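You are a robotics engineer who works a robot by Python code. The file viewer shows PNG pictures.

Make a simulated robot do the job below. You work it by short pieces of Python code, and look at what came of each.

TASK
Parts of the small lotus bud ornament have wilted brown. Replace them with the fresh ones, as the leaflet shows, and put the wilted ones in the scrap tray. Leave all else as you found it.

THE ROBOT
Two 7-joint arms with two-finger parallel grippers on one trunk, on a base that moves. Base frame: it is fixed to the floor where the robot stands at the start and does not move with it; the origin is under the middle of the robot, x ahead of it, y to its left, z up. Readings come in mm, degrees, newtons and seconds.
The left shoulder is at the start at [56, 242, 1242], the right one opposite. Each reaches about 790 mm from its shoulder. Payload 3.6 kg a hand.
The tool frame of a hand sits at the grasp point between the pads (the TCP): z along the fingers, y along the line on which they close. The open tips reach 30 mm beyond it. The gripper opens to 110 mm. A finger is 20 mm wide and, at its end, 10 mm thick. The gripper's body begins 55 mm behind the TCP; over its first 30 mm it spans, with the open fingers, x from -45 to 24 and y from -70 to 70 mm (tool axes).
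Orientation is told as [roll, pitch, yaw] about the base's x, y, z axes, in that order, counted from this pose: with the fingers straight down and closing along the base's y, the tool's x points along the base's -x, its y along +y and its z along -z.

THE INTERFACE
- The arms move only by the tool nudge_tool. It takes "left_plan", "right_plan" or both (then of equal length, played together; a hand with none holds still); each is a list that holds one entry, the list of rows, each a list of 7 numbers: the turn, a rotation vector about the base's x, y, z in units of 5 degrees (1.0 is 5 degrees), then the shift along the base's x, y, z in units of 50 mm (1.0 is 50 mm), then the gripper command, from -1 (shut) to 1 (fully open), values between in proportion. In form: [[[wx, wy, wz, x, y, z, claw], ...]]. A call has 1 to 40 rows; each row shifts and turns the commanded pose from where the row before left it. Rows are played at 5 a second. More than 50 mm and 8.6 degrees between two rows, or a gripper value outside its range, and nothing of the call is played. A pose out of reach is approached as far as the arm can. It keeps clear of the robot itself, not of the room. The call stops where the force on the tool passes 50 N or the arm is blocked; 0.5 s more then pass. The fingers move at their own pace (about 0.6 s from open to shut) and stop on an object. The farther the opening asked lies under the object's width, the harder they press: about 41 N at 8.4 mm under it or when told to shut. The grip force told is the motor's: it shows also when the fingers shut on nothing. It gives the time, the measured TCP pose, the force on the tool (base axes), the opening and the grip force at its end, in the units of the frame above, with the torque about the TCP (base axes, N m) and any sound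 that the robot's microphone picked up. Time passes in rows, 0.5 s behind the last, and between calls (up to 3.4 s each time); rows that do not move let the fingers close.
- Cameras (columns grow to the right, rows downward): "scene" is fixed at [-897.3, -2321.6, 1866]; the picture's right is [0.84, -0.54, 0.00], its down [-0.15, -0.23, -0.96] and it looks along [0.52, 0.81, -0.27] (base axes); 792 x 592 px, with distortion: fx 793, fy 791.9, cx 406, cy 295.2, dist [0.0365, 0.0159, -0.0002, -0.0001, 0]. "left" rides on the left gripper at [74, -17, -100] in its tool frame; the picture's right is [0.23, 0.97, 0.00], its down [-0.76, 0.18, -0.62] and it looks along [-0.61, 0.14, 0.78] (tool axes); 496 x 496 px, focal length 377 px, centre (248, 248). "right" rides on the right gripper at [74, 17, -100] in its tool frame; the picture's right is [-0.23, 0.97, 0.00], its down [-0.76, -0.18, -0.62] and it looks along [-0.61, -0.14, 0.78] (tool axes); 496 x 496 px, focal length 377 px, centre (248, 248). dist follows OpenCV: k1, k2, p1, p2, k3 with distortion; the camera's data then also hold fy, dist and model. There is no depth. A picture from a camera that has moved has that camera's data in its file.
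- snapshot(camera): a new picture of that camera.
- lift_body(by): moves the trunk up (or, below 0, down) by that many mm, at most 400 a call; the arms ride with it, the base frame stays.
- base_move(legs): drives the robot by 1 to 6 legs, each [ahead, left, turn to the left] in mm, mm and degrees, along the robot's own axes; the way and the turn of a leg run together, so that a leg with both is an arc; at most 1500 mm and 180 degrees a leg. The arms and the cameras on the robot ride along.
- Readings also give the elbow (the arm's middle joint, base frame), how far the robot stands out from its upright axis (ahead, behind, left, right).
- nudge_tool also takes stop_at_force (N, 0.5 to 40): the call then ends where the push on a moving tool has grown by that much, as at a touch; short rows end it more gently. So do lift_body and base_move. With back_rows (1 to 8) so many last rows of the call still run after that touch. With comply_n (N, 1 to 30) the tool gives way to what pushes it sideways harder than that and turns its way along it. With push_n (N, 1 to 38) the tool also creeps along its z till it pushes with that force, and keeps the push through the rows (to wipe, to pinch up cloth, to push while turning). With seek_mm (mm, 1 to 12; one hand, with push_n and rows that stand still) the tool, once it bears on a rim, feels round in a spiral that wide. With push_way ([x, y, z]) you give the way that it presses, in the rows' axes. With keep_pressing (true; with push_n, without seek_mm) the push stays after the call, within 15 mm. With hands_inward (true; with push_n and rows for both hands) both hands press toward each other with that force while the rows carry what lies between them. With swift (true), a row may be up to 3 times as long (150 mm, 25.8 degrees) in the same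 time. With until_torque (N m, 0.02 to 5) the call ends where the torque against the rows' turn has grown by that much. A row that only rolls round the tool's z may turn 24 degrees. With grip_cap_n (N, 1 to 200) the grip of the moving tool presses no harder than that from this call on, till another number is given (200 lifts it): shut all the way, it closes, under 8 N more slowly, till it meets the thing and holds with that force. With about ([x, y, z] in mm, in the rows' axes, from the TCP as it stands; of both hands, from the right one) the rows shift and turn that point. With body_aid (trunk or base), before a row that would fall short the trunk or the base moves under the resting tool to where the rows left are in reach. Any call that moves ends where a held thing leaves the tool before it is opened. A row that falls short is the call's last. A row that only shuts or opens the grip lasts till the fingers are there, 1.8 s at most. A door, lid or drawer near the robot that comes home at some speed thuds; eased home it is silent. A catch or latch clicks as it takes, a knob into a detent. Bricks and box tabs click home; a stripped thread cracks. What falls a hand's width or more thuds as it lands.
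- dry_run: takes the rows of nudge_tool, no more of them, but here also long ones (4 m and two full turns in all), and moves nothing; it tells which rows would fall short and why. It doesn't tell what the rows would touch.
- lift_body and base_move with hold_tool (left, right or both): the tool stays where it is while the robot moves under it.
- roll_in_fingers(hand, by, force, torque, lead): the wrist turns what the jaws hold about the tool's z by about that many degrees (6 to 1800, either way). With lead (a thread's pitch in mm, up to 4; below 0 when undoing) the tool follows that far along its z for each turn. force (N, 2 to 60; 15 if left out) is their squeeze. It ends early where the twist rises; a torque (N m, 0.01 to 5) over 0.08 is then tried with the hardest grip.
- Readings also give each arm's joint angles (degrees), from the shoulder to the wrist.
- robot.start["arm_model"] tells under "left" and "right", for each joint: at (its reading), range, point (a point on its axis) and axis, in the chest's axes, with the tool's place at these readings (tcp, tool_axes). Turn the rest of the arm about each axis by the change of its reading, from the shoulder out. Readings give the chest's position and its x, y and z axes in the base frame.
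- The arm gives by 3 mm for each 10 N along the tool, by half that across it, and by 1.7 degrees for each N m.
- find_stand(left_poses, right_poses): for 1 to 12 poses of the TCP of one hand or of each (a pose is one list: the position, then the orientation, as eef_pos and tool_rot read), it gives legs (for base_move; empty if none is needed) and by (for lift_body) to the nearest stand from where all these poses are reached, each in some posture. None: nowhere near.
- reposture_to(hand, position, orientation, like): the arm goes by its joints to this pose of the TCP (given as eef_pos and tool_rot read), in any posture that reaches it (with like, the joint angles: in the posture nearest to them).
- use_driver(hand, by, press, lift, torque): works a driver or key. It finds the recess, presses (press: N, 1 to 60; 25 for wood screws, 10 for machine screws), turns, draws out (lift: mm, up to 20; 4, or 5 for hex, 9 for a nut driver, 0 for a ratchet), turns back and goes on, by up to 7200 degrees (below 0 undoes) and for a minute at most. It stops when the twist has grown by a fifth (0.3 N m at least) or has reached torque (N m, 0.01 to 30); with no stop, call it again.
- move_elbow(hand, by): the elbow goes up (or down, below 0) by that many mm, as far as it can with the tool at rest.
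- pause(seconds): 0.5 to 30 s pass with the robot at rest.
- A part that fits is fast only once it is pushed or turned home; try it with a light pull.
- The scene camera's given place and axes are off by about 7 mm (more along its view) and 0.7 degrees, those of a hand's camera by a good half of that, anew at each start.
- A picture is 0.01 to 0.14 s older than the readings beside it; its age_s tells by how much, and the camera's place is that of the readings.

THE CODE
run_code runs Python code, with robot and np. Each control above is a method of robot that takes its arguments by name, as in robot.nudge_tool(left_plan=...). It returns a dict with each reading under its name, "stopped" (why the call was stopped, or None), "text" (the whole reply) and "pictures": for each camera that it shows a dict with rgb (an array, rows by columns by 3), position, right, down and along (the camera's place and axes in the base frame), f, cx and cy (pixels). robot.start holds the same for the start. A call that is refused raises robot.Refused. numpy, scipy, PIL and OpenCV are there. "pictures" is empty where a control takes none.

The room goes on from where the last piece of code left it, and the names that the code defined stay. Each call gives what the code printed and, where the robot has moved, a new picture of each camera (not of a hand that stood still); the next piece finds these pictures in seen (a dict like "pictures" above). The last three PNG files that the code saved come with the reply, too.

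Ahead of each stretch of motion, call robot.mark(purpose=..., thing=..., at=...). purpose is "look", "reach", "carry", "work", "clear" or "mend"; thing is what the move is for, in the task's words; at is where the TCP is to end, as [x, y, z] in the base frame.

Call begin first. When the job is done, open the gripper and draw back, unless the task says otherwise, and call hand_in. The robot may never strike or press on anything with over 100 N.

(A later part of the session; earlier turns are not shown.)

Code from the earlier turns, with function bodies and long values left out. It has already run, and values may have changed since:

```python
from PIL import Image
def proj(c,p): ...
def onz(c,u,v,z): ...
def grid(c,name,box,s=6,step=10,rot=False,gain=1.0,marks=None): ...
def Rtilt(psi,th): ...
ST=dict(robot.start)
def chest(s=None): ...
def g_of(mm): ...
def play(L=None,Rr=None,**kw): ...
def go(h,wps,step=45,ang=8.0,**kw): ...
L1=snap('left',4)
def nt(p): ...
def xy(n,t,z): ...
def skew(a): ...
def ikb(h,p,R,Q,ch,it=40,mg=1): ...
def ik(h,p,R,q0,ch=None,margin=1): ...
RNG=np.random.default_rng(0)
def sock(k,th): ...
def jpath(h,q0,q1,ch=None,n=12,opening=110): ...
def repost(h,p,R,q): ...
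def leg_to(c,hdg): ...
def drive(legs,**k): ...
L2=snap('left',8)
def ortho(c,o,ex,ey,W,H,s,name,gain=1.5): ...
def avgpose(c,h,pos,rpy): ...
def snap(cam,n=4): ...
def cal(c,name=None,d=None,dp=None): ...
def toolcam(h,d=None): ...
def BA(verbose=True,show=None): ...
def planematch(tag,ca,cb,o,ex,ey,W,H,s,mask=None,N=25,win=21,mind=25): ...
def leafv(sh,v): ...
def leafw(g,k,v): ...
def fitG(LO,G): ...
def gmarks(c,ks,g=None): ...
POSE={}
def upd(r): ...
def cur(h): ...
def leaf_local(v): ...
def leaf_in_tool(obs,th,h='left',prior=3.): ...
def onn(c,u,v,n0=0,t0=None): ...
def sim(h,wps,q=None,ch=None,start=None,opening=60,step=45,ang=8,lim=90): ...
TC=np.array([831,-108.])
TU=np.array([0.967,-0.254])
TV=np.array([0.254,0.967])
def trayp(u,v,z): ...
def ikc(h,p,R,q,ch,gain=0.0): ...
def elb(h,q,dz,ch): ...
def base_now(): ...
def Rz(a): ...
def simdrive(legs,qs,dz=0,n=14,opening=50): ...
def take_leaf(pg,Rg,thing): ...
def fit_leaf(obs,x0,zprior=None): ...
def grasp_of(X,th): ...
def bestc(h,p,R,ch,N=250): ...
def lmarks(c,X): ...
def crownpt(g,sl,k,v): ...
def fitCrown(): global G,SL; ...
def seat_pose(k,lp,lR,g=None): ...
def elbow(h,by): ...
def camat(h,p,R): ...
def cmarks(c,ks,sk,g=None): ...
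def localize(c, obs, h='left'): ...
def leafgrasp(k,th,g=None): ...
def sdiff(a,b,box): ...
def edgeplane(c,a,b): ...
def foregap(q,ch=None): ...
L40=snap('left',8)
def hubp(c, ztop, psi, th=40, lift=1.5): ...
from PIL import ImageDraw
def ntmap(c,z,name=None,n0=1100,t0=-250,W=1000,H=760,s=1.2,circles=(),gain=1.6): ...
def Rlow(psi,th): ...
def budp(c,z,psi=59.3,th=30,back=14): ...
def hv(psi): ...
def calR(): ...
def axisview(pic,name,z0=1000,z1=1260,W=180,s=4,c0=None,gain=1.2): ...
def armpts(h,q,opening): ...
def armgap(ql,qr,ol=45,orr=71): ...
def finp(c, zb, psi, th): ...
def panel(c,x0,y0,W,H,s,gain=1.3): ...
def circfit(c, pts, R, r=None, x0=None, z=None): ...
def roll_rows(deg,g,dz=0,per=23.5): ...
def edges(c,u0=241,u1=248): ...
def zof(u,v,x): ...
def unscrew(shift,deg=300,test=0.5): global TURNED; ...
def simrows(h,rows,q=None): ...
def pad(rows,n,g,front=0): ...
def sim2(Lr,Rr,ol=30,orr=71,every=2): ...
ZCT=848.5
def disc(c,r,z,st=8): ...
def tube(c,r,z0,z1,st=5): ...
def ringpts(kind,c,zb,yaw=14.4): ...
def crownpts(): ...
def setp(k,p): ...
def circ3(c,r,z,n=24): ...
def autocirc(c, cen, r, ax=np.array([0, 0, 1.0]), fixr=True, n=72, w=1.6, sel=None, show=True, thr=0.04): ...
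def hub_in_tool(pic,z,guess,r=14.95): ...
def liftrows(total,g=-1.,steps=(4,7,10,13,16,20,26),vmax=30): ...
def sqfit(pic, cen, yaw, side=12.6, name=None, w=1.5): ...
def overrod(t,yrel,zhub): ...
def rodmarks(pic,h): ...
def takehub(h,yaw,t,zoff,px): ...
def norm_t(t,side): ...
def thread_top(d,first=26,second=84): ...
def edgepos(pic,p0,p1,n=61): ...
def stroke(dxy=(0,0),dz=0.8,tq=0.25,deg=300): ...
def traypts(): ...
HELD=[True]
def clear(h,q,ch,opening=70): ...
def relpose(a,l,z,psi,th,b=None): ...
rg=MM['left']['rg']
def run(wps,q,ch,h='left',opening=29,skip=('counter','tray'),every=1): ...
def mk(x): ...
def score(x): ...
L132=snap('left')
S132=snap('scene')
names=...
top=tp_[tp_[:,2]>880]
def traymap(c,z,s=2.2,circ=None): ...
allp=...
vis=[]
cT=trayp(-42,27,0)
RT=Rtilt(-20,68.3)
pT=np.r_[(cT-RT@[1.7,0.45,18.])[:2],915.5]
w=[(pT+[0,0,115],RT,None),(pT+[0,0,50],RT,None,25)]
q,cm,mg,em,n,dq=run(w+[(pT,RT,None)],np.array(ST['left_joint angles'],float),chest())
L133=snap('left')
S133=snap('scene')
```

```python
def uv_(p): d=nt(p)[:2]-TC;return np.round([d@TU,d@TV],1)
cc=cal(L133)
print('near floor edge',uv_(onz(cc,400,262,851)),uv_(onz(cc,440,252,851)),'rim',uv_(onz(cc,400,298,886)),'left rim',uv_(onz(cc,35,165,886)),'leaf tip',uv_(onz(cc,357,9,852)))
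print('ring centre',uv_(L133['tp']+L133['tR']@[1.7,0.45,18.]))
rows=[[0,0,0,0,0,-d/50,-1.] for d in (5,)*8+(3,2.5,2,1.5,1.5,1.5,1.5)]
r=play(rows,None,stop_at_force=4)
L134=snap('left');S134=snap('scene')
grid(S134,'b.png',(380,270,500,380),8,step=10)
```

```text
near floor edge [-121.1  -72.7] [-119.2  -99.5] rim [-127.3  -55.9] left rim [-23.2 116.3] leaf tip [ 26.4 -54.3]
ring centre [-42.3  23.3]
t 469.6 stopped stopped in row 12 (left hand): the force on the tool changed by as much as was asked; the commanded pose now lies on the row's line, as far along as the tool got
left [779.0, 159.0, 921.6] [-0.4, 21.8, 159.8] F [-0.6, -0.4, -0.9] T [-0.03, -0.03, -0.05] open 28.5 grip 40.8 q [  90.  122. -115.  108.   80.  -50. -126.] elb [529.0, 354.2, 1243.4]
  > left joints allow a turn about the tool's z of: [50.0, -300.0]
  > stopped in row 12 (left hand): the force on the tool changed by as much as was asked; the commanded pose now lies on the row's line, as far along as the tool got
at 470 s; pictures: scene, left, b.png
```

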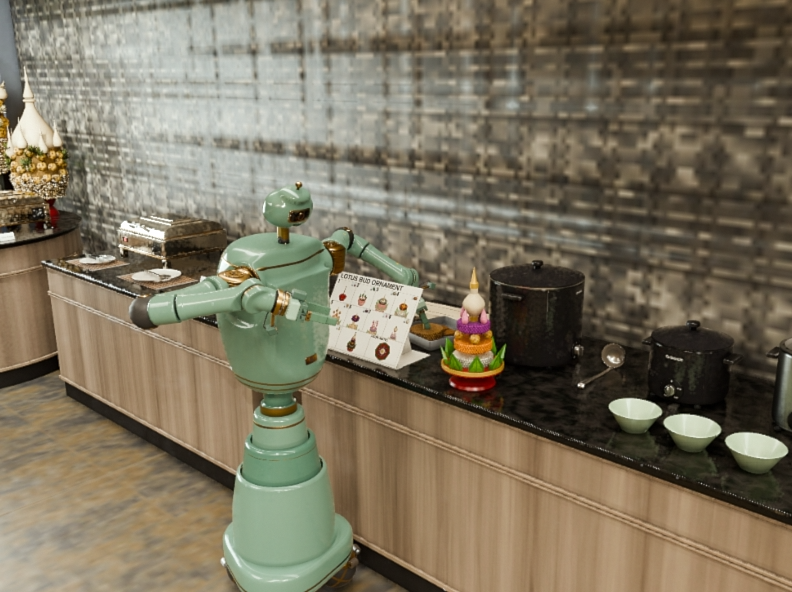

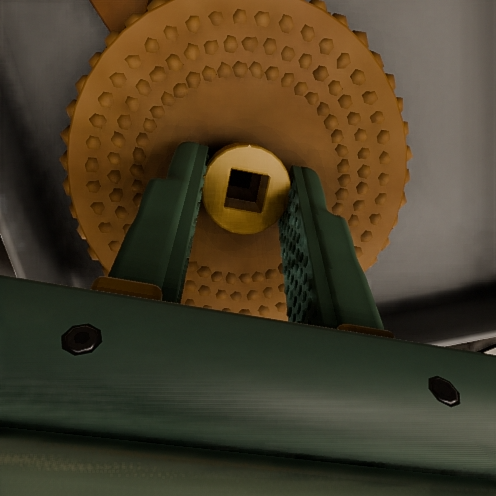

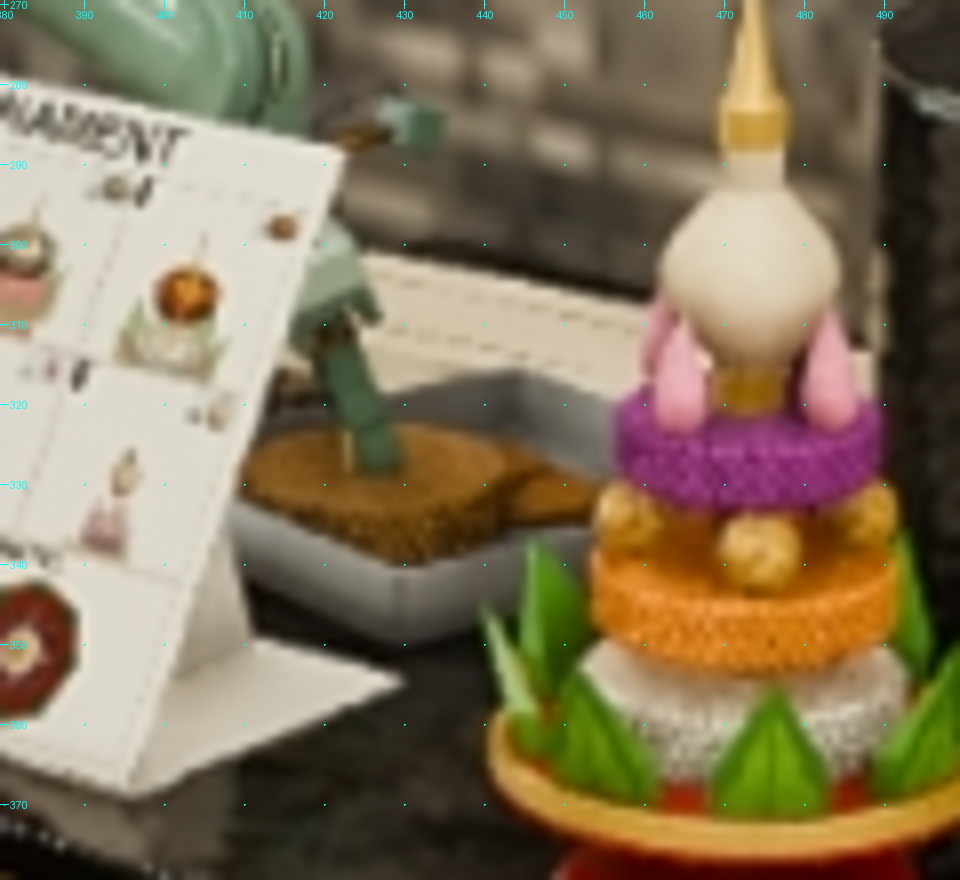

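```python
HELD[0]=False
cc=cal(L132);print('block right front top corner now',nt(onz(cc,69,31,871)),'front edge',nt(onz(cc,0,150,871)),'bottom',nt(onz(cc,0,177,ZCT)))
ntmap(L1,871,'a.png',n0=1300,t0=300,W=600,H=450,s=1.8);ntmap(L2,871,'b.png',n0=1300,t0=300,W=600,H=450,s=1.8)
ntmap(L40,871,'c.png',n0=1300,t0=300,W=600,H=450,s=1.8)
p_,R_=POSE['left'];setp('ring',ringpts('brown',p_+R_@[1.7,0.45,18.],853))
for ps,th in ((16,48),(10,46),(25,48)):
    Rp_=Rtilt(ps,th);tip=lambda n,z=862,t=40: xy(n,t,z)-Rp_[:,2]*30
    print(ps,th);sim('left',[(p_+[0,0,50],R_,None),(p_+[0,0,85]+70*hv(40),Rtilt(-8,62),None),(tip(955,925),Rp_,None),(tip(980),Rp_,None),(tip(1010),Rp_,None,10),(tip(1040),Rp_,None,10)],opening=5,lim=60)
```

```text
block right front top corner now [1002.1 -215.2  871. ] front edge [1004.2  -84.8  871. ] bottom [1001.2  -52.4  848.5]
16 48
[792. -69. 972.] 2 r q [  86.  126. -104.  111.   88.  -58. -128.] err 0.0 dq 5 E [ 600.  203. 1259.] {'leaflet': (57, 'fore'), 'ring': (21, 'hand')}
[ 856.  -41. 1007.] 2 r q [  87.  127. -100.  103.   88.  -58. -124.] err 0.0 dq 5 E [ 597.  208. 1259.] {}
[935.  40. 947.] 4 r q [ 100.  125. -119.   88.   56.  -47.  -95.] err 0.0 dq 8 E [ 602.  201. 1215.] {'leaflet': (45, 'fore'), 'tray': (58, 'hand')}
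[960.  40. 884.] 2 r q [ 110.  117. -138.   72.   51.  -35.  -93.] err 0.0 dq 11 E [ 626.  161. 1189.] {'leaflet': (31, 'upper'), 'counter': (15, 'hand'), 'tray': (11, 'hand'), 'ring': (35, 'hand')}
[990.  40. 884.] 3 r q [ 111.  109. -145.   61.   61.  -27. -101.] err 0.0 dq 4 E [ 644.  129. 1193.] {'leaflet': (33, 'upper'), 'counter': (14, 'hand'), 'tray': (12, 'hand'), 'ring': (42, 'hand')}
[1020.   40.  884.] 3 r q [ 144.  116. -146.   46.   65.  -37. -131.] err 0.0 dq 17 E [ 633.  113. 1132.] {'leaflet': (-18, 'upper'), 'counter': (14, 'hand'), 'tray': (11, 'hand')}
10 46
[792. -69. 972.] 2 r q [  86.  126. -104.  111.   88.  -58. -128.] err 0.0 dq 5 E [ 600.  203. 1259.] {'leaflet': (57, 'fore'), 'ring': (21, 'hand')}
[ 856.  -41. 1007.] 2 r q [  87.  127. -100.  103.   88.  -58. -124.] err 0.0 dq 5 E [ 597.  208. 1259.] {}
[934.  42. 947.] 4 r q [ 103.  128. -120.   88.   53.  -42. -104.] err 0.0 dq 9 E [ 591.  212. 1204.] {'leaflet': (32, 'fore'), 'tray': (59, 'hand')}
[959.  42. 884.] 2 r q [ 115.  121. -137.   72.   48.  -30. -104.] err 0.0 dq 9 E [ 613.  176. 1173.] {'leaflet': (13, 'fore'), 'counter': (14, 'hand'), 'tray': (9, 'hand'), 'ring': (32, 'hand')}
[989.  42. 884.] 3 r q [ 115.  113. -144.   61.   58.  -22. -110.] err 0.0 dq 4 E [ 634.  144. 1182.] {'leaflet': (17, 'upper'), 'counter': (14, 'hand'), 'tray': (8, 'hand'), 'ring': (39, 'hand')}
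[1019.   42.  884.] 3 r q [ 139.  117. -146.   47.   71.  -29. -141.] err 0.0 dq 12 E [ 631.  122. 1136.] {'leaflet': (-16, 'upper'), 'counter': (14, 'hand'), 'tray': (9, 'hand'), 'ring': (59, 'hand')}
25 48
[792. -69. 972.] 2 r q [  86.  126. -104.  111.   88.  -58. -128.] err 0.0 dq 5 E [ 600.  203. 1259.] {'leaflet': (57, 'fore'), 'ring': (21, 'hand')}
[ 856.  -41. 1007.] 2 r q [  87.  127. -100.  103.   88.  -58. -124.] err 0.0 dq 5 E [ 597.  208. 1259.] {}
[935.  37. 947.] 5 r q [  97.  121. -119.   88.   56.  -55.  -80.] err 0.0 dq 9 E [ 615.  185. 1222.] {'leaflet': (54, 'fore'), 'tray': (58, 'hand')}
[960.  37. 884.] 2 r q [ 106.  111. -139.   72.   52.  -41.  -76.] err 0.0 dq 12 E [ 640.  139. 1202.] {'leaflet': (47, 'upper'), 'counter': (15, 'hand'), 'tray': (13, 'hand'), 'ring': (38, 'hand')}
[990.  37. 884.] 3 r q [ 102.  102. -146.   61.   61.  -30.  -80.] err 0.0 dq 6 E [ 657.   99. 1211.] {'leaflet': (49, 'upper'), 'counter': (14, 'hand'), 'tray': (11, 'hand'), 'ring': (45, 'hand')}
[1020.   37.  884.] 3 r q [  76.   88. -146.   46.   96.  -13.  -99.] err 0.0 dq 18 E [ 671.   36. 1208.] {'counter': (14, 'hand'), 'tray': (11, 'hand')}
at 470 s; pictures: a.png, b.png, c.png
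```

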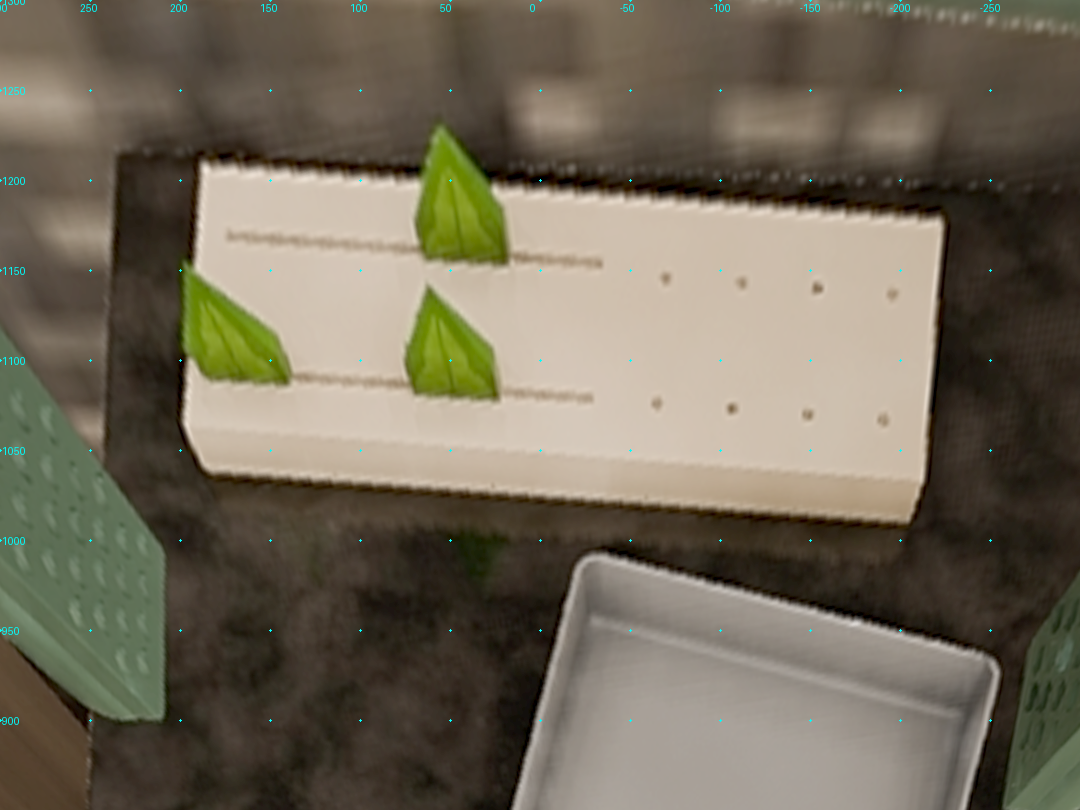

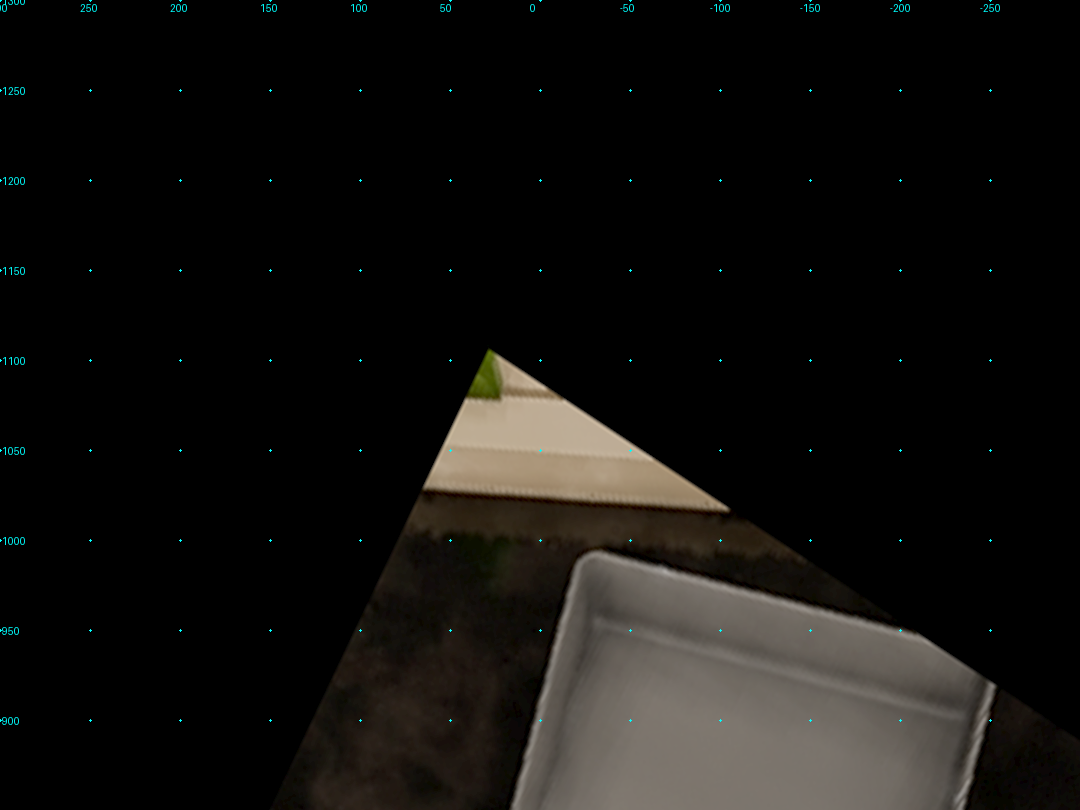

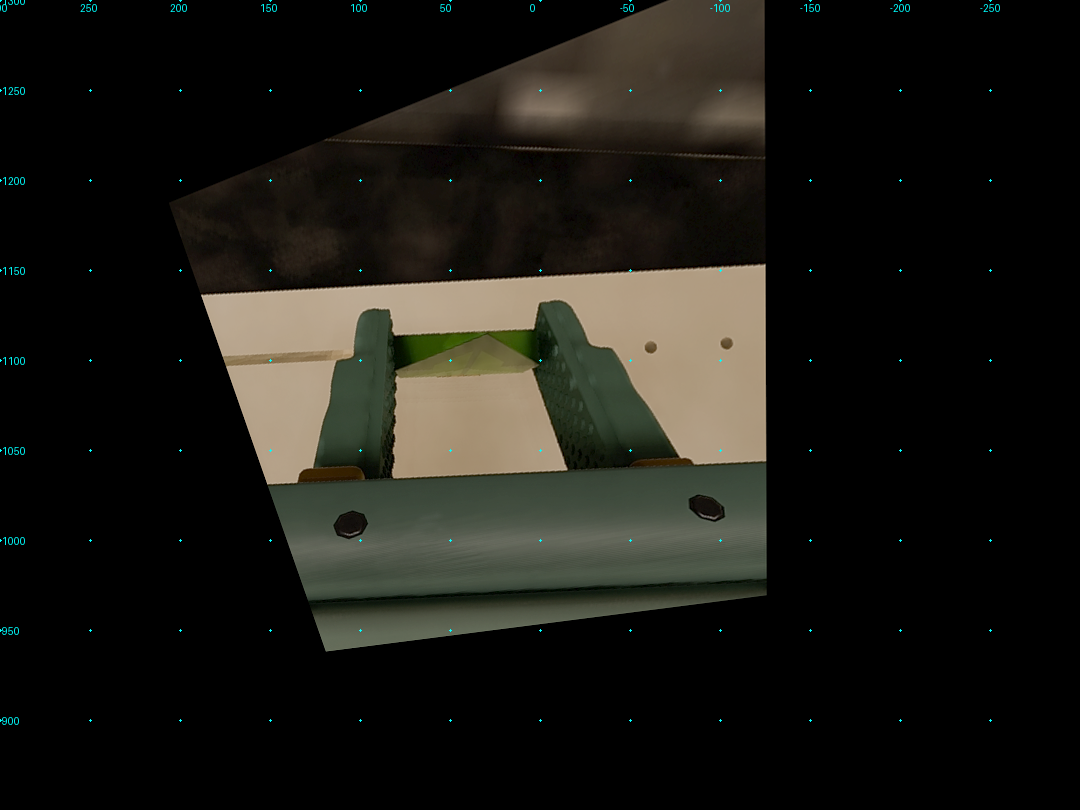

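```python
def family(p,R,ch,op=5):
    Q,e,Pj=ikb('left',p,R,RNG.uniform(rg[:,0],rg[:,1],(400,7)),ch);ok=(e<1.)&(Q[:,2]<0)&(Q[:,5]<0)&(Q[:,0]>0)&(Q[:,1]>40)
    Q,Pj=Q[ok],Pj[ok];last=1e9
    for i in np.argsort(-Pj[:,3,1]):
        E=nt(Pj[i,3])
        if abs(E[1]-last)<14: continue
        last=E[1];cl=clear('left',Q[i],ch,op);print('   ',np.round(Q[i]),np.round(E),round(cl['leaflet'][0]),cl['leaflet'][1])
for ps,th,n_ in ((22,48,975),(22,48,1045),(32,48,1045)):
    Rp_=Rtilt(ps,th);print(ps,th,n_);family(xy(n_,40,862)-Rp_[:,2]*30,Rp_,chest())
print('now');family(p_+[0,0,50],R_,chest())
```

```text
22 48 975
    [ 119.  120. -137.   74.   50.  -46.  -90.] [ 617.  166. 1165.] 6 upper
    [  97.  110. -136.   74.   49.  -35.  -73.] [ 643.  137. 1218.] 58 fore
    [ 148.  136. -125.   74.   42.  -63. -116.] [ 571.  153. 1063.] -39 upper
    [  91.  108. -135.   74.   48.  -33.  -69.] [ 647.  129. 1225.] 64 fore
    [  77.  104. -128.   74.   45.  -29.  -60.] [ 655.  110. 1241.] 77 fore
    [ 157.  141. -120.   74.   38.  -67. -124.] [ 559.  132. 1035.] -41 upper
    [  69.  103. -124.   74.   44.  -27.  -56.] [ 658.  102. 1246.] 81 fore
    [  55.  101. -115.   74.   41.  -25.  -49.] [ 662.   88. 1254.] 86 fore
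    [ 163.  143. -116.   74.   35.  -69. -130.] [ 553.  113. 1019.] -44 upper
    [  46.  101. -109.   74.   38.  -24.  -45.] [ 664.   80. 1257.] 89 fore
    [ 164.  144. -116.   74.   34.  -69. -131.] [ 552.  110. 1016.] -44 upper
    [  38.  100. -104.   74.   36.  -23.  -41.] [ 665.   74. 1260.] 90 fore
    [ 18. 100. -89.  74.  31. -21. -31.] [ 668.   58. 1264.] 94 fore
22 48 1045
    [ 153.  117. -146.   43.   57.  -43. -125.] [ 634.   97. 1119.] -24 upper
    [ 167.  125. -129.   43.   42.  -52. -136.] [ 620.   80. 1081.] -42 upper
    [   1.   88.  -66.   43.  102.  -13. -113.] [ 669.   45. 1200.] 55 upper
32 48 1045
    [ 165.  119. -146.   40.   45.  -53. -113.] [ 634.   73. 1105.] -35 upper
    [  1.  85. -57.  40.  91. -27. -96.] [ 667.   41. 1188.] 45 upper
    [  53.   85. -120.   40.  102.  -22.  -97.] [ 670.   26. 1195.] 51 upper
now
    [ 109.  130. -111.  111.   88.  -76. -128.] [ 584.  216. 1189.] 28 fore
    [  74.  124. -100.  111.   88.  -49. -127.] [ 607.  189. 1292.] 69 hand
    [  64.  124.  -96.  111.   88.  -42. -127.] [ 612.  174. 1315.] 69 hand
    [  54.  123.  -91.  111.   88.  -35. -127.] [ 616.  156. 1337.] 69 hand
    [  38.  124.  -85.  111.   88.  -24. -126.] [ 620.  124. 1367.] 69 hand
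    [ 156.  146. -114.  111.   86. -121. -131.] [ 538.  144. 1023.] -38 fore
    [  25.  125.  -80.  111.   87.  -15. -124.] [ 623.   93. 1386.] 69 hand
    [  15.  126.  -76.  111.   84.   -8. -122.] [ 623.   65. 1399.] 69 hand
    [   8.  127.  -73.  111.   71.   -2. -108.] [ 623.   43. 1406.] 69 hand
    [  3. 128. -72. 111. -57.  -2.  22.] [ 623.   28. 1409.] 69 hand
at 470 s; pictures: none, as the robot has not moved
```

```python
pu=p_+[0,0,55]
for q0 in ([74,124,-100,111,88,-49,-127.],[54,123,-91,111,88,-35,-127.],[38,124,-85,111,88,-24,-126.]):
    q0=ik('left',pu,R_,np.array(q0),chest())[0]
    for ps,th in ((16,45),(20,48)):
        Rp_=Rtilt(ps,th);tip=lambda n,z=861,t=42: xy(n,t,z)-Rp_[:,2]*30
        print(np.round(q0),ps,th);sim('left',[(p_+[0,0,85]+70*hv(40),Rtilt(-8,62),None),(tip(955,925),Rp_,None),(tip(975),Rp_,None),(tip(1010),Rp_,None,10),(tip(1038),Rp_,None,10)],q=q0,opening=5,lim=75)
```

```text
[  74.  125.  -99.  112.   89.  -50. -127.] 16 45
[ 856.  -41. 1007.] 2 r q [  75.  126.  -96.  103.   89.  -49. -124.] err 0.0 dq 5 E [ 602.  195. 1293.] {'ring': (67, 'hand')}
[934.  42. 946.] 4 r q [  92.  123. -120.   89.   47.  -42.  -83.] err 0.0 dq 11 E [ 608.  195. 1235.] {'leaflet': (55, 'fore'), 'tray': (59, 'hand')}
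[954.  42. 882.] 2 r q [ 104.  115. -139.   75.   38.  -33.  -77.] err 0.0 dq 11 E [ 629.  159. 1201.] {'leaflet': (38, 'fore'), 'counter': (13, 'hand'), 'tray': (6, 'hand'), 'ring': (27, 'hand')}
[989.  42. 882.] 4 r q [  98.  104. -146.   62.   42.  -20.  -72.] err 0.0 dq 7 E [ 653.  111. 1214.] {'leaflet': (42, 'fore'), 'counter': (12, 'hand'), 'tray': (6, 'hand'), 'ring': (33, 'hand')}
[1017.   42.  882.] 3 r q [  74.   90. -146.   50.   23.   -4.  -37.] err 0.0 dq 15 E [ 669.   49. 1212.] {'leaflet': (65, 'upper'), 'counter': (12, 'hand'), 'tray': (5, 'hand'), 'ring': (56, 'hand')}
[  74.  125.  -99.  112.   89.  -50. -127.] 20 48
[ 856.  -41. 1007.] 2 r q [  75.  126.  -96.  103.   89.  -49. -124.] err 0.0 dq 5 E [ 602.  195. 1293.] {'ring': (67, 'hand')}
[935.  41. 947.] 4 r q [  87.  120. -117.   88.   55.  -44.  -81.] err 0.0 dq 11 E [ 618.  181. 1248.] {'leaflet': (70, 'fore'), 'tray': (59, 'hand')}
[955.  41. 883.] 2 r q [  96.  110. -136.   74.   47.  -33.  -74.] err 0.0 dq 11 E [ 642.  139. 1219.] {'leaflet': (58, 'fore'), 'counter': (13, 'hand'), 'tray': (10, 'hand'), 'ring': (32, 'hand')}
[990.  41. 883.] 4 r q [  93.  101. -143.   61.   59.  -22.  -81.] err 0.0 dq 4 E [ 658.   98. 1218.] {'leaflet': (62, 'fore'), 'counter': (13, 'hand'), 'tray': (10, 'hand'), 'ring': (38, 'hand')}
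[1018.   41.  883.] 3 r q [  76.   90. -146.   47.   97.   -8. -107.] err 0.0 dq 23 E [ 670.   44. 1211.] {'leaflet': (64, 'upper'), 'counter': (13, 'hand'), 'tray': (10, 'hand'), 'ring': (63, 'hand')}
[  54.  124.  -91.  112.   89.  -36. -127.] 16 45
[ 856.  -41. 1007.] 2 r q [  55.  125.  -90.  103.   91.  -34. -124.] err 0.0 dq 5 E [ 609.  163. 1343.] {'ring': (67, 'hand')}
[934.  42. 946.] 4 r q [  77.  119. -116.   89.   42.  -36.  -71.] err 0.0 dq 15 E [ 622.  173. 1268.] {'tray': (59, 'hand')}
[954.  42. 882.] 2 r q [  90.  109. -137.   75.   32.  -28.  -61.] err 0.0 dq 12 E [ 644.  136. 1227.] {'leaflet': (60, 'fore'), 'counter': (13, 'hand'), 'tray': (6, 'hand'), 'ring': (27, 'hand')}
[989.  42. 882.] 4 r q [  89.  101. -143.   62.   37.  -18.  -62.] err 0.0 dq 3 E [ 658.   99. 1222.] {'leaflet': (64, 'fore'), 'counter': (12, 'hand'), 'tray': (6, 'hand'), 'ring': (33, 'hand')}
[1017.   42.  882.] 3 r q [  74.   90. -146.   50.   23.   -4.  -37.] err 0.0 dq 15 E [ 669.   49. 1212.] {'leaflet': (65, 'upper'), 'counter': (12, 'hand'), 'tray': (5, 'hand'), 'ring': (56, 'hand')}
[  54.  124.  -91.  112.   89.  -36. -127.] 20 48
[ 856.  -41. 1007.] 2 r q [  55.  125.  -90.  103.   91.  -34. -124.] err 0.0 dq 5 E [ 609.  163. 1343.] {'ring': (67, 'hand')}
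[935.  41. 947.] 4 r q [  69.  116. -112.   88.   51.  -36.  -71.] err 0.0 dq 15 E [ 631.  156. 1282.] {'tray': (59, 'hand')}
[955.  41. 883.] 2 r q [  77.  105. -129.   74.   42.  -27.  -60.] err 0.0 dq 10 E [ 654.  113. 1241.] {'counter': (13, 'hand'), 'tray': (10, 'hand'), 'ring': (32, 'hand')}
[990.  41. 883.] 4 r q [  71.   97. -130.   61.   55.  -16.  -70.] err 0.0 dq 4 E [ 665.   78. 1230.] {'counter': (13, 'hand'), 'tray': (10, 'hand'), 'ring': (38, 'hand')}
[1018.   41.  883.] 3 r q [  62.   90. -132.   47.   97.   -8. -107.] err 0.0 dq 23 E [ 670.   45. 1211.] {'leaflet': (64, 'upper'), 'counter': (13, 'hand'), 'tray': (10, 'hand'), 'ring': (63, 'hand')}
[  38.  124.  -84.  112.   89.  -25. -127.] 16 45
[ 856.  -41. 1007.] 2 r q [  39.  126.  -85.  103.   94.  -23. -125.] err 0.0 dq 5 E [ 614.  130. 1374.] {'ring': (67, 'hand')}
[934.  42. 946.] 4 r q [  70.  117. -114.   89.   39.  -33.  -64.] err 0.0 dq 23 E [ 628.  161. 1282.] {'tray': (59, 'hand')}
[954.  42. 882.] 2 r q [  82.  107. -134.   75.   28.  -26.  -52.] err 0.0 dq 12 E [ 649.  124. 1237.] {'leaflet': (69, 'fore'), 'counter': (13, 'hand'), 'tray': (6, 'hand'), 'ring': (27, 'hand')}
[989.  42. 882.] 4 r q [  80.   99. -139.   62.   32.  -16.  -54.] err 0.0 dq 3 E [ 661.   90. 1227.] {'leaflet': (71, 'fore'), 'counter': (12, 'hand'), 'tray': (6, 'hand'), 'ring': (33, 'hand')}
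[1017.   42.  882.] 3 r q [  74.   90. -146.   50.   23.   -4.  -37.] err 0.0 dq 14 E [ 669.   49. 1212.] {'leaflet': (65, 'upper'), 'counter': (12, 'hand'), 'tray': (5, 'hand'), 'ring': (56, 'hand')}
[  38.  124.  -84.  112.   89.  -25. -127.] 20 48
[ 856.  -41. 1007.] 2 r q [  39.  126.  -85.  103.   94.  -23. -125.] err 0.0 dq 5 E [ 614.  130. 1374.] {'ring': (67, 'hand')}
[935.  41. 947.] 4 r q [  59.  115. -108.   88.   49.  -33.  -65.] err 0.0 dq 22 E [ 637.  140. 1296.] {'tray': (59, 'hand')}
[955.  41. 883.] 2 r q [  66.  103. -124.   74.   39.  -24.  -54.] err 0.0 dq 9 E [ 658.  101. 1249.] {'counter': (13, 'hand'), 'tray': (10, 'hand'), 'ring': (32, 'hand')}
[990.  41. 883.] 4 r q [  59.   96. -122.   61.   52.  -15.  -65.] err 0.0 dq 5 E [ 666.   71. 1233.] {'counter': (13, 'hand'), 'tray': (10, 'hand'), 'ring': (38, 'hand')}
[1018.   41.  883.] 3 r q [  51.   90. -121.   47.   97.   -8. -107.] err 0.0 dq 23 E [ 670.   45. 1210.] {'leaflet': (64, 'upper'), 'counter': (13, 'hand'), 'tray': (10, 'hand'), 'ring': (63, 'hand')}
at 470 s; pictures: none, as the robot has not moved
```

```python
g48=g_of(48)
robot.mark(purpose='clear',thing='wilted brown ring',at=[float(x) for x in pu])
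r=play([[0.]*6+[g48]]+liftrows(55,g48,steps=(8,14),vmax=20),None)
L135=snap('left');S135=snap('scene')
robot.mark(purpose='mend',thing='leaf block drawn forward earlier',at=[float(x) for x in xy(1018,45,883)])
elbow('left',70)
grid(L135,'a.png',(0,0,496,380),2.4,step=50,gain=1.5)
grid(S135,'b.png',(380,270,500,380),8,step=10)
for ps,th,t_ in ((20,48,42),(26,47,48),(26,45,55),(30,47,55)):
    Rp_=Rtilt(ps,th);tip=lambda n,z=861: xy(n,t_,z)-Rp_[:,2]*30
    print(ps,th,t_);sim('left',[(p_+[0,0,85]+70*hv(40),Rtilt(-5,62),None),(tip(955,925),Rp_,None),(tip(975),Rp_,None),(tip(1010),Rp_,None,5),(tip(1038),Rp_,None,5)],opening=5,lim=75)
```

```text
t 471.3 stopped None
left [778.6, 160.3, 974.7] [-0.4, 21.8, 159.8] F [-0.5, 0.6, 0.0] T [0.0, -0.02, 0.02] open 47.4 grip 0.0 q [  86.  126. -103.  112.   89.  -58. -128.] elb [514.2, 365.8, 1260.0]
  > left joints allow a turn about the tool's z of: [40.0, -300.0]
t 472.5 stopped None
left [778.5, 160.3, 974.4] [-0.4, 21.7, 159.8] F [-0.6, -0.3, -0.4] T [0.05, 0.05, 0.0] open 47.4 grip 0.0 q [  58.  124.  -93.  112.   89.  -38. -127.] elb [537.1, 332.4, 1333.5]
20 48 42
[ 856.  -41. 1007.] 3 r q [  58.  125.  -91.  103.   89.  -39. -118.] err 0.0 dq 3 E [ 609.  169. 1334.] {'ring': (59, 'hand')}
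[935.  41. 947.] 4 r q [  71.  117. -112.   88.   52.  -37.  -72.] err 0.0 dq 12 E [ 629.  159. 1278.] {'tray': (59, 'hand')}
[955.  41. 883.] 2 r q [  79.  105. -130.   74.   43.  -27.  -62.] err 0.0 dq 10 E [ 653.  116. 1239.] {'leaflet': (75, 'fore'), 'counter': (13, 'hand'), 'tray': (10, 'hand'), 'ring': (32, 'hand')}
[990.  41. 883.] 7 r q [  73.   98. -132.   61.   55.  -17.  -71.] err 0.0 dq 3 E [ 664.   80. 1229.] {'counter': (13, 'hand'), 'tray': (10, 'hand'), 'ring': (36, 'hand')}
[1018.   41.  883.] 6 r q [  65.   90. -135.   47.   96.   -8. -106.] err 0.0 dq 13 E [ 670.   45. 1211.] {'leaflet': (64, 'upper'), 'counter': (13, 'hand'), 'tray': (10, 'hand'), 'ring': (60, 'hand')}
26 47 48
[ 856.  -41. 1007.] 3 r q [  58.  125.  -91.  103.   89.  -39. -118.] err 0.0 dq 3 E [ 609.  169. 1334.] {'ring': (59, 'hand')}
[935.  45. 947.] 5 r q [  70.  115. -111.   88.   53.  -43.  -64.] err 0.0 dq 12 E [ 633.  152. 1278.] {'tray': (62, 'hand')}
[955.  45. 883.] 2 r q [  74.  103. -128.   74.   46.  -32.  -54.] err 0.0 dq 9 E [ 657.  105. 1241.] {'counter': (13, 'hand'), 'tray': (9, 'hand'), 'ring': (35, 'hand')}
[990.  45. 883.] 7 r q [  71.   97. -130.   61.   57.  -23.  -65.] err 0.0 dq 2 E [ 666.   74. 1228.] {'counter': (13, 'hand'), 'tray': (9, 'hand'), 'ring': (38, 'hand')}
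[1018.   45.  883.] 6 r q [  65.   89. -134.   47.   83.  -14.  -87.] err 0.0 dq 7 E [ 670.   42. 1209.] {'leaflet': (63, 'upper'), 'counter': (13, 'hand'), 'tray': (9, 'hand'), 'ring': (62, 'hand')}
26 45 55
[ 856.  -41. 1007.] 3 r q [  58.  125.  -91.  103.   89.  -39. -118.] err 0.0 dq 3 E [ 609.  169. 1334.] {'ring': (59, 'hand')}
[934.  51. 946.] 5 r q [  73.  117. -114.   89.   48.  -44.  -61.] err 0.0 dq 13 E [ 629.  160. 1273.] {'tray': (63, 'hand')}
[954.  51. 882.] 2 r q [  79.  105. -132.   75.   40.  -34.  -50.] err 0.0 dq 10 E [ 654.  113. 1237.] {'leaflet': (72, 'fore'), 'counter': (13, 'hand'), 'tray': (6, 'hand'), 'ring': (34, 'hand')}
[989.  51. 882.] 7 r q [  76.   98. -135.   62.   48.  -24.  -56.] err 0.0 dq 2 E [ 664.   80. 1227.] {'leaflet': (73, 'fore'), 'counter': (13, 'hand'), 'tray': (6, 'hand'), 'ring': (37, 'hand')}
[1017.   51.  882.] 6 r q [  71.   90. -141.   49.   66.  -13.  -69.] err 0.0 dq 5 E [ 670.   44. 1210.] {'leaflet': (63, 'upper'), 'counter': (13, 'hand'), 'tray': (6, 'hand'), 'ring': (60, 'hand')}
30 47 55
[ 856.  -41. 1007.] 3 r q [  58.  125.  -91.  103.   89.  -39. -118.] err 0.0 dq 3 E [ 609.  169. 1334.] {'ring': (59, 'hand')}
[935.  50. 947.] 5 r q [  68.  115. -110.   87.   55.  -46.  -61.] err 0.0 dq 13 E [ 636.  147. 1280.] {'tray': (63, 'hand')}
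[955.  50. 883.] 2 r q [  71.  102. -125.   73.   50.  -34.  -52.] err 0.0 dq 8 E [ 659.   99. 1242.] {'counter': (14, 'hand'), 'tray': (9, 'hand'), 'ring': (39, 'hand')}
[990.  50. 883.] 7 r q [  68.   96. -128.   60.   62.  -25.  -64.] err 0.0 dq 2 E [ 667.   69. 1228.] {'counter': (14, 'hand'), 'tray': (9, 'hand'), 'ring': (43, 'hand')}
[1018.   50.  883.] 6 r q [  63.   88. -132.   46.   87.  -17.  -85.] err 0.0 dq 7 E [ 670.   39. 1207.] {'leaflet': (61, 'upper'), 'counter': (13, 'hand'), 'tray': (9, 'hand'), 'ring': (66, 'hand')}
at 472 s; pictures: scene, left, a.png, b.png
```

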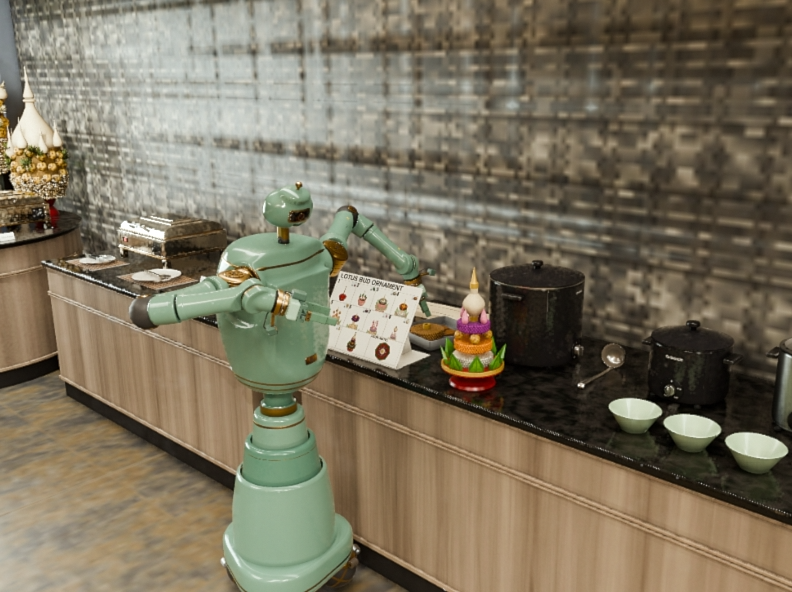

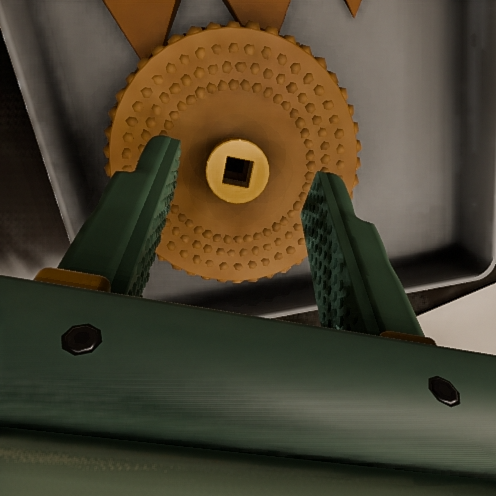

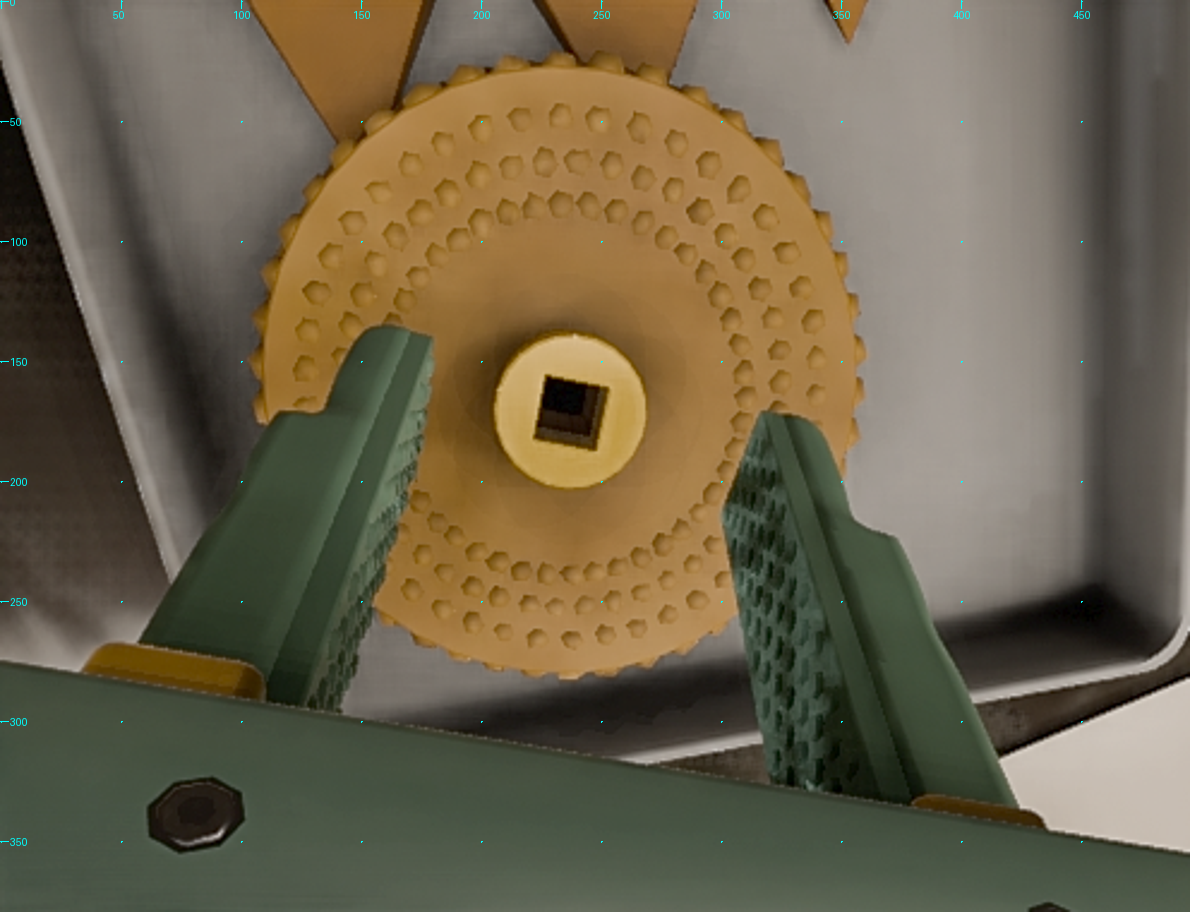

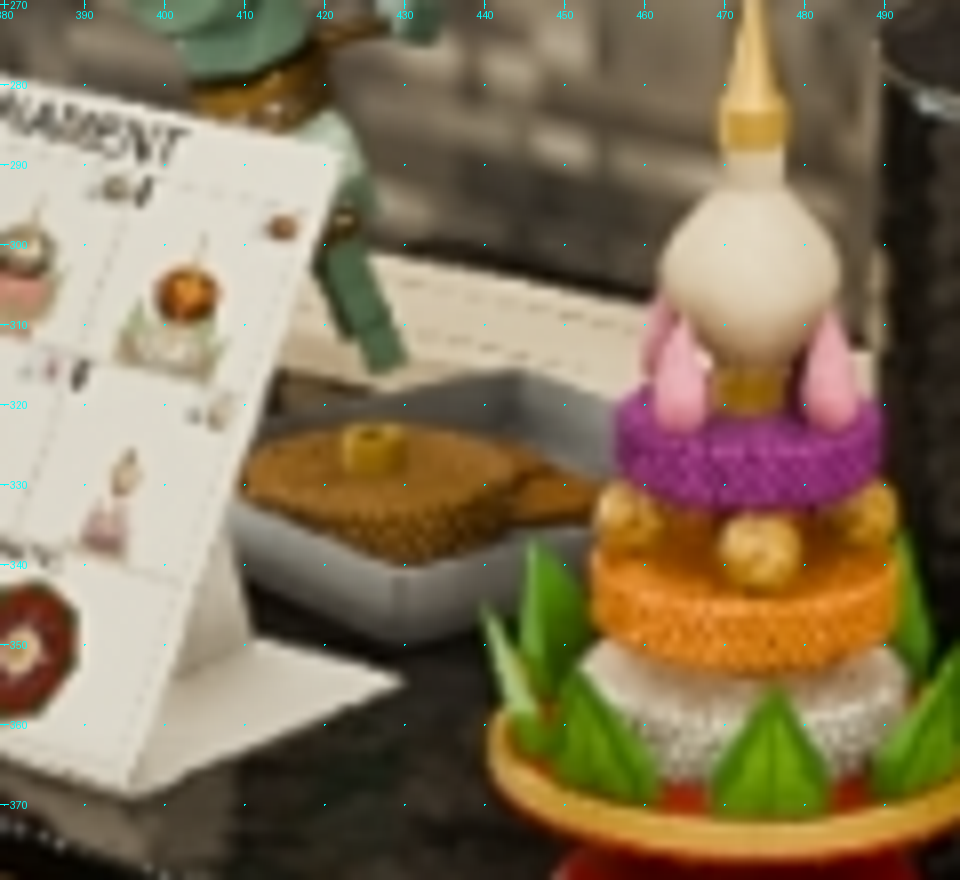

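```python
Rp_=Rtilt(24,48.5);tip=lambda n,z=861,t=44: xy(n,t,z)-Rp_[:,2]*30
robot.mark(purpose='mend',thing='leaf block drawn forward earlier',at=[float(x) for x in tip(1038)])
r=go('left',[(p_+[0,0,75]+70*hv(40),Rtilt(-5,62),g_of(30)),(tip(960,912),Rp_,g_of(1.0))])
L136=snap('left');S136=snap('scene')
ntmap(L136,871,'a.png',n0=1250,t0=250,W=450,H=350,s=2.4)
sim('left',[(tip(975),Rp_,None),(tip(1010),Rp_,None,5),(tip(1038),Rp_,None,5)],opening=2,lim=75)
```

```text
t 474.5 stopped None
left [890.2, 306.4, 932.1] [0.3, 41.3, -155.5] F [-0.4, -0.2, -0.1] T [-0.01, 0.01, 0.01] open 0.0 grip 31.8 q [  70.  113. -114.   84.   55.  -38.  -69.] elb [572.7, 318.7, 1270.8]
  > left joints allow a turn about the tool's z of: [260.0, -300.0]
[955.  41. 883.] 2 r q [  74.  104. -127.   73.   48.  -29.  -60.] err 0.0 dq 8 E [ 655.  104. 1242.] {'counter': (13, 'hand'), 'tray': (12, 'hand'), 'ring': (35, 'hand')}
[990.  41. 883.] 7 r q [  70.   97. -129.   60.   62.  -19.  -73.] err 0.0 dq 3 E [ 665.   71. 1229.] {'counter': (13, 'hand'), 'tray': (11, 'hand'), 'ring': (39, 'hand')}
[1018.   41.  883.] 6 r q [  64.   89. -134.   46.  100.  -12. -105.] err 0.0 dq 10 E [ 669.   39. 1208.] {'leaflet': (62, 'upper'), 'counter': (13, 'hand'), 'tray': (11, 'hand'), 'ring': (63, 'hand')}
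at 474 s; pictures: scene, left, a.png
```

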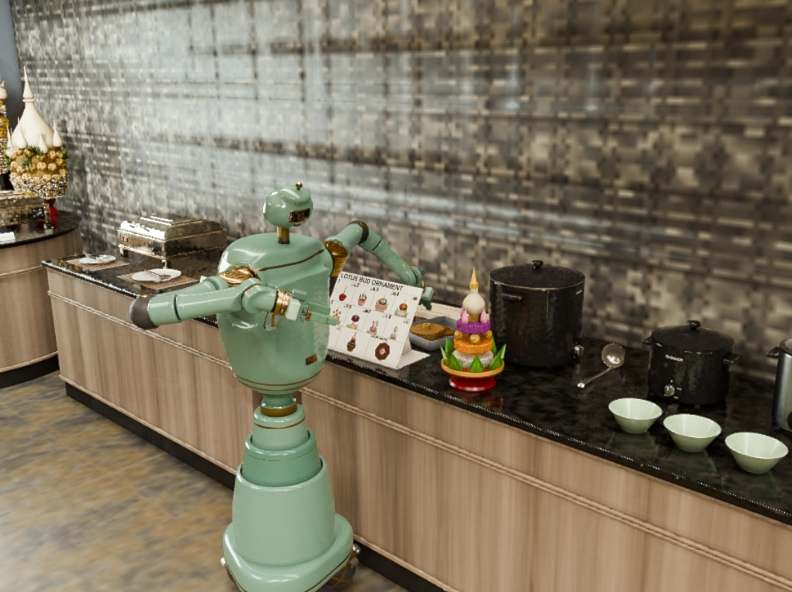

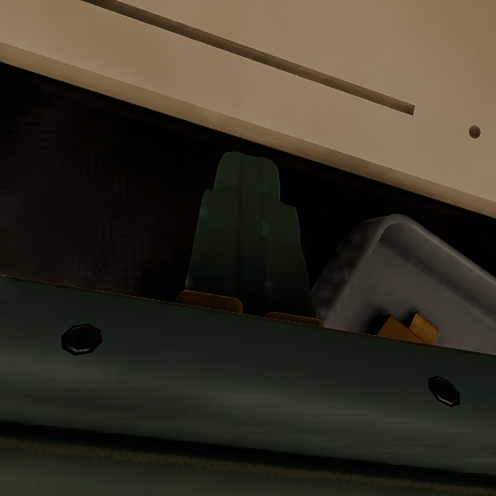

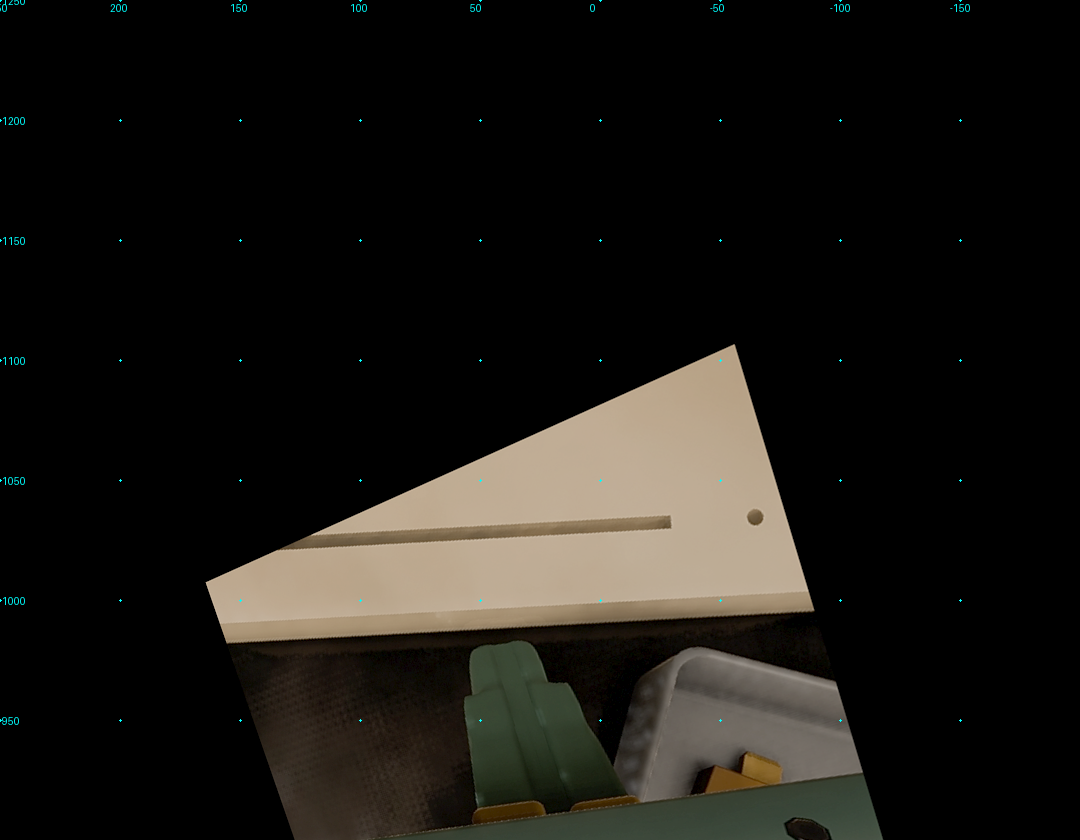

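```python
r=go('left',[(tip(972,876),Rp_,-1.,20)])
assert r['stopped'] is None and np.linalg.norm(r['left_force'])<4
r=go('left',[(tip(978,861),Rp_,-1.,5),(tip(1030,861),Rp_,-1.,5)],stop_at_force=10)
L137=snap('left');S137=snap('scene')
ntmap(L137,871,'a.png',n0=1250,t0=250,W=450,H=350,s=2.4)
print(nt(L137['tp']+L137['tR'][:,2]*30))
```

```text
t 475.9 stopped None
left [900.0, 311.4, 901.9] [-0.1, 41.7, -156.3] F [-0.1, 0.0, 0.3] T [0.0, -0.03, 0.0] open 0.0 grip 31.7 q [  72.  107. -122.   77.   50.  -32.  -63.] elb [590.1, 299.2, 1253.4]
  > left joints allow a turn about the tool's z of: [250.0, -300.0]
t 479.4 stopped None
left [957.1, 325.7, 884.8] [0.2, 41.2, -155.7] F [-1.7, 0.0, 1.5] T [0.0, 0.01, 0.03] open 0.0 grip 31.7 q [  63.   92. -128.   51.   84.  -15.  -92.] elb [624.9, 238.7, 1215.3]
  > left joints allow a turn about the tool's z of: [80.0, -260.0]
[1029.2   42.9  862. ]
at 479 s; pictures: scene, left, a.png
```

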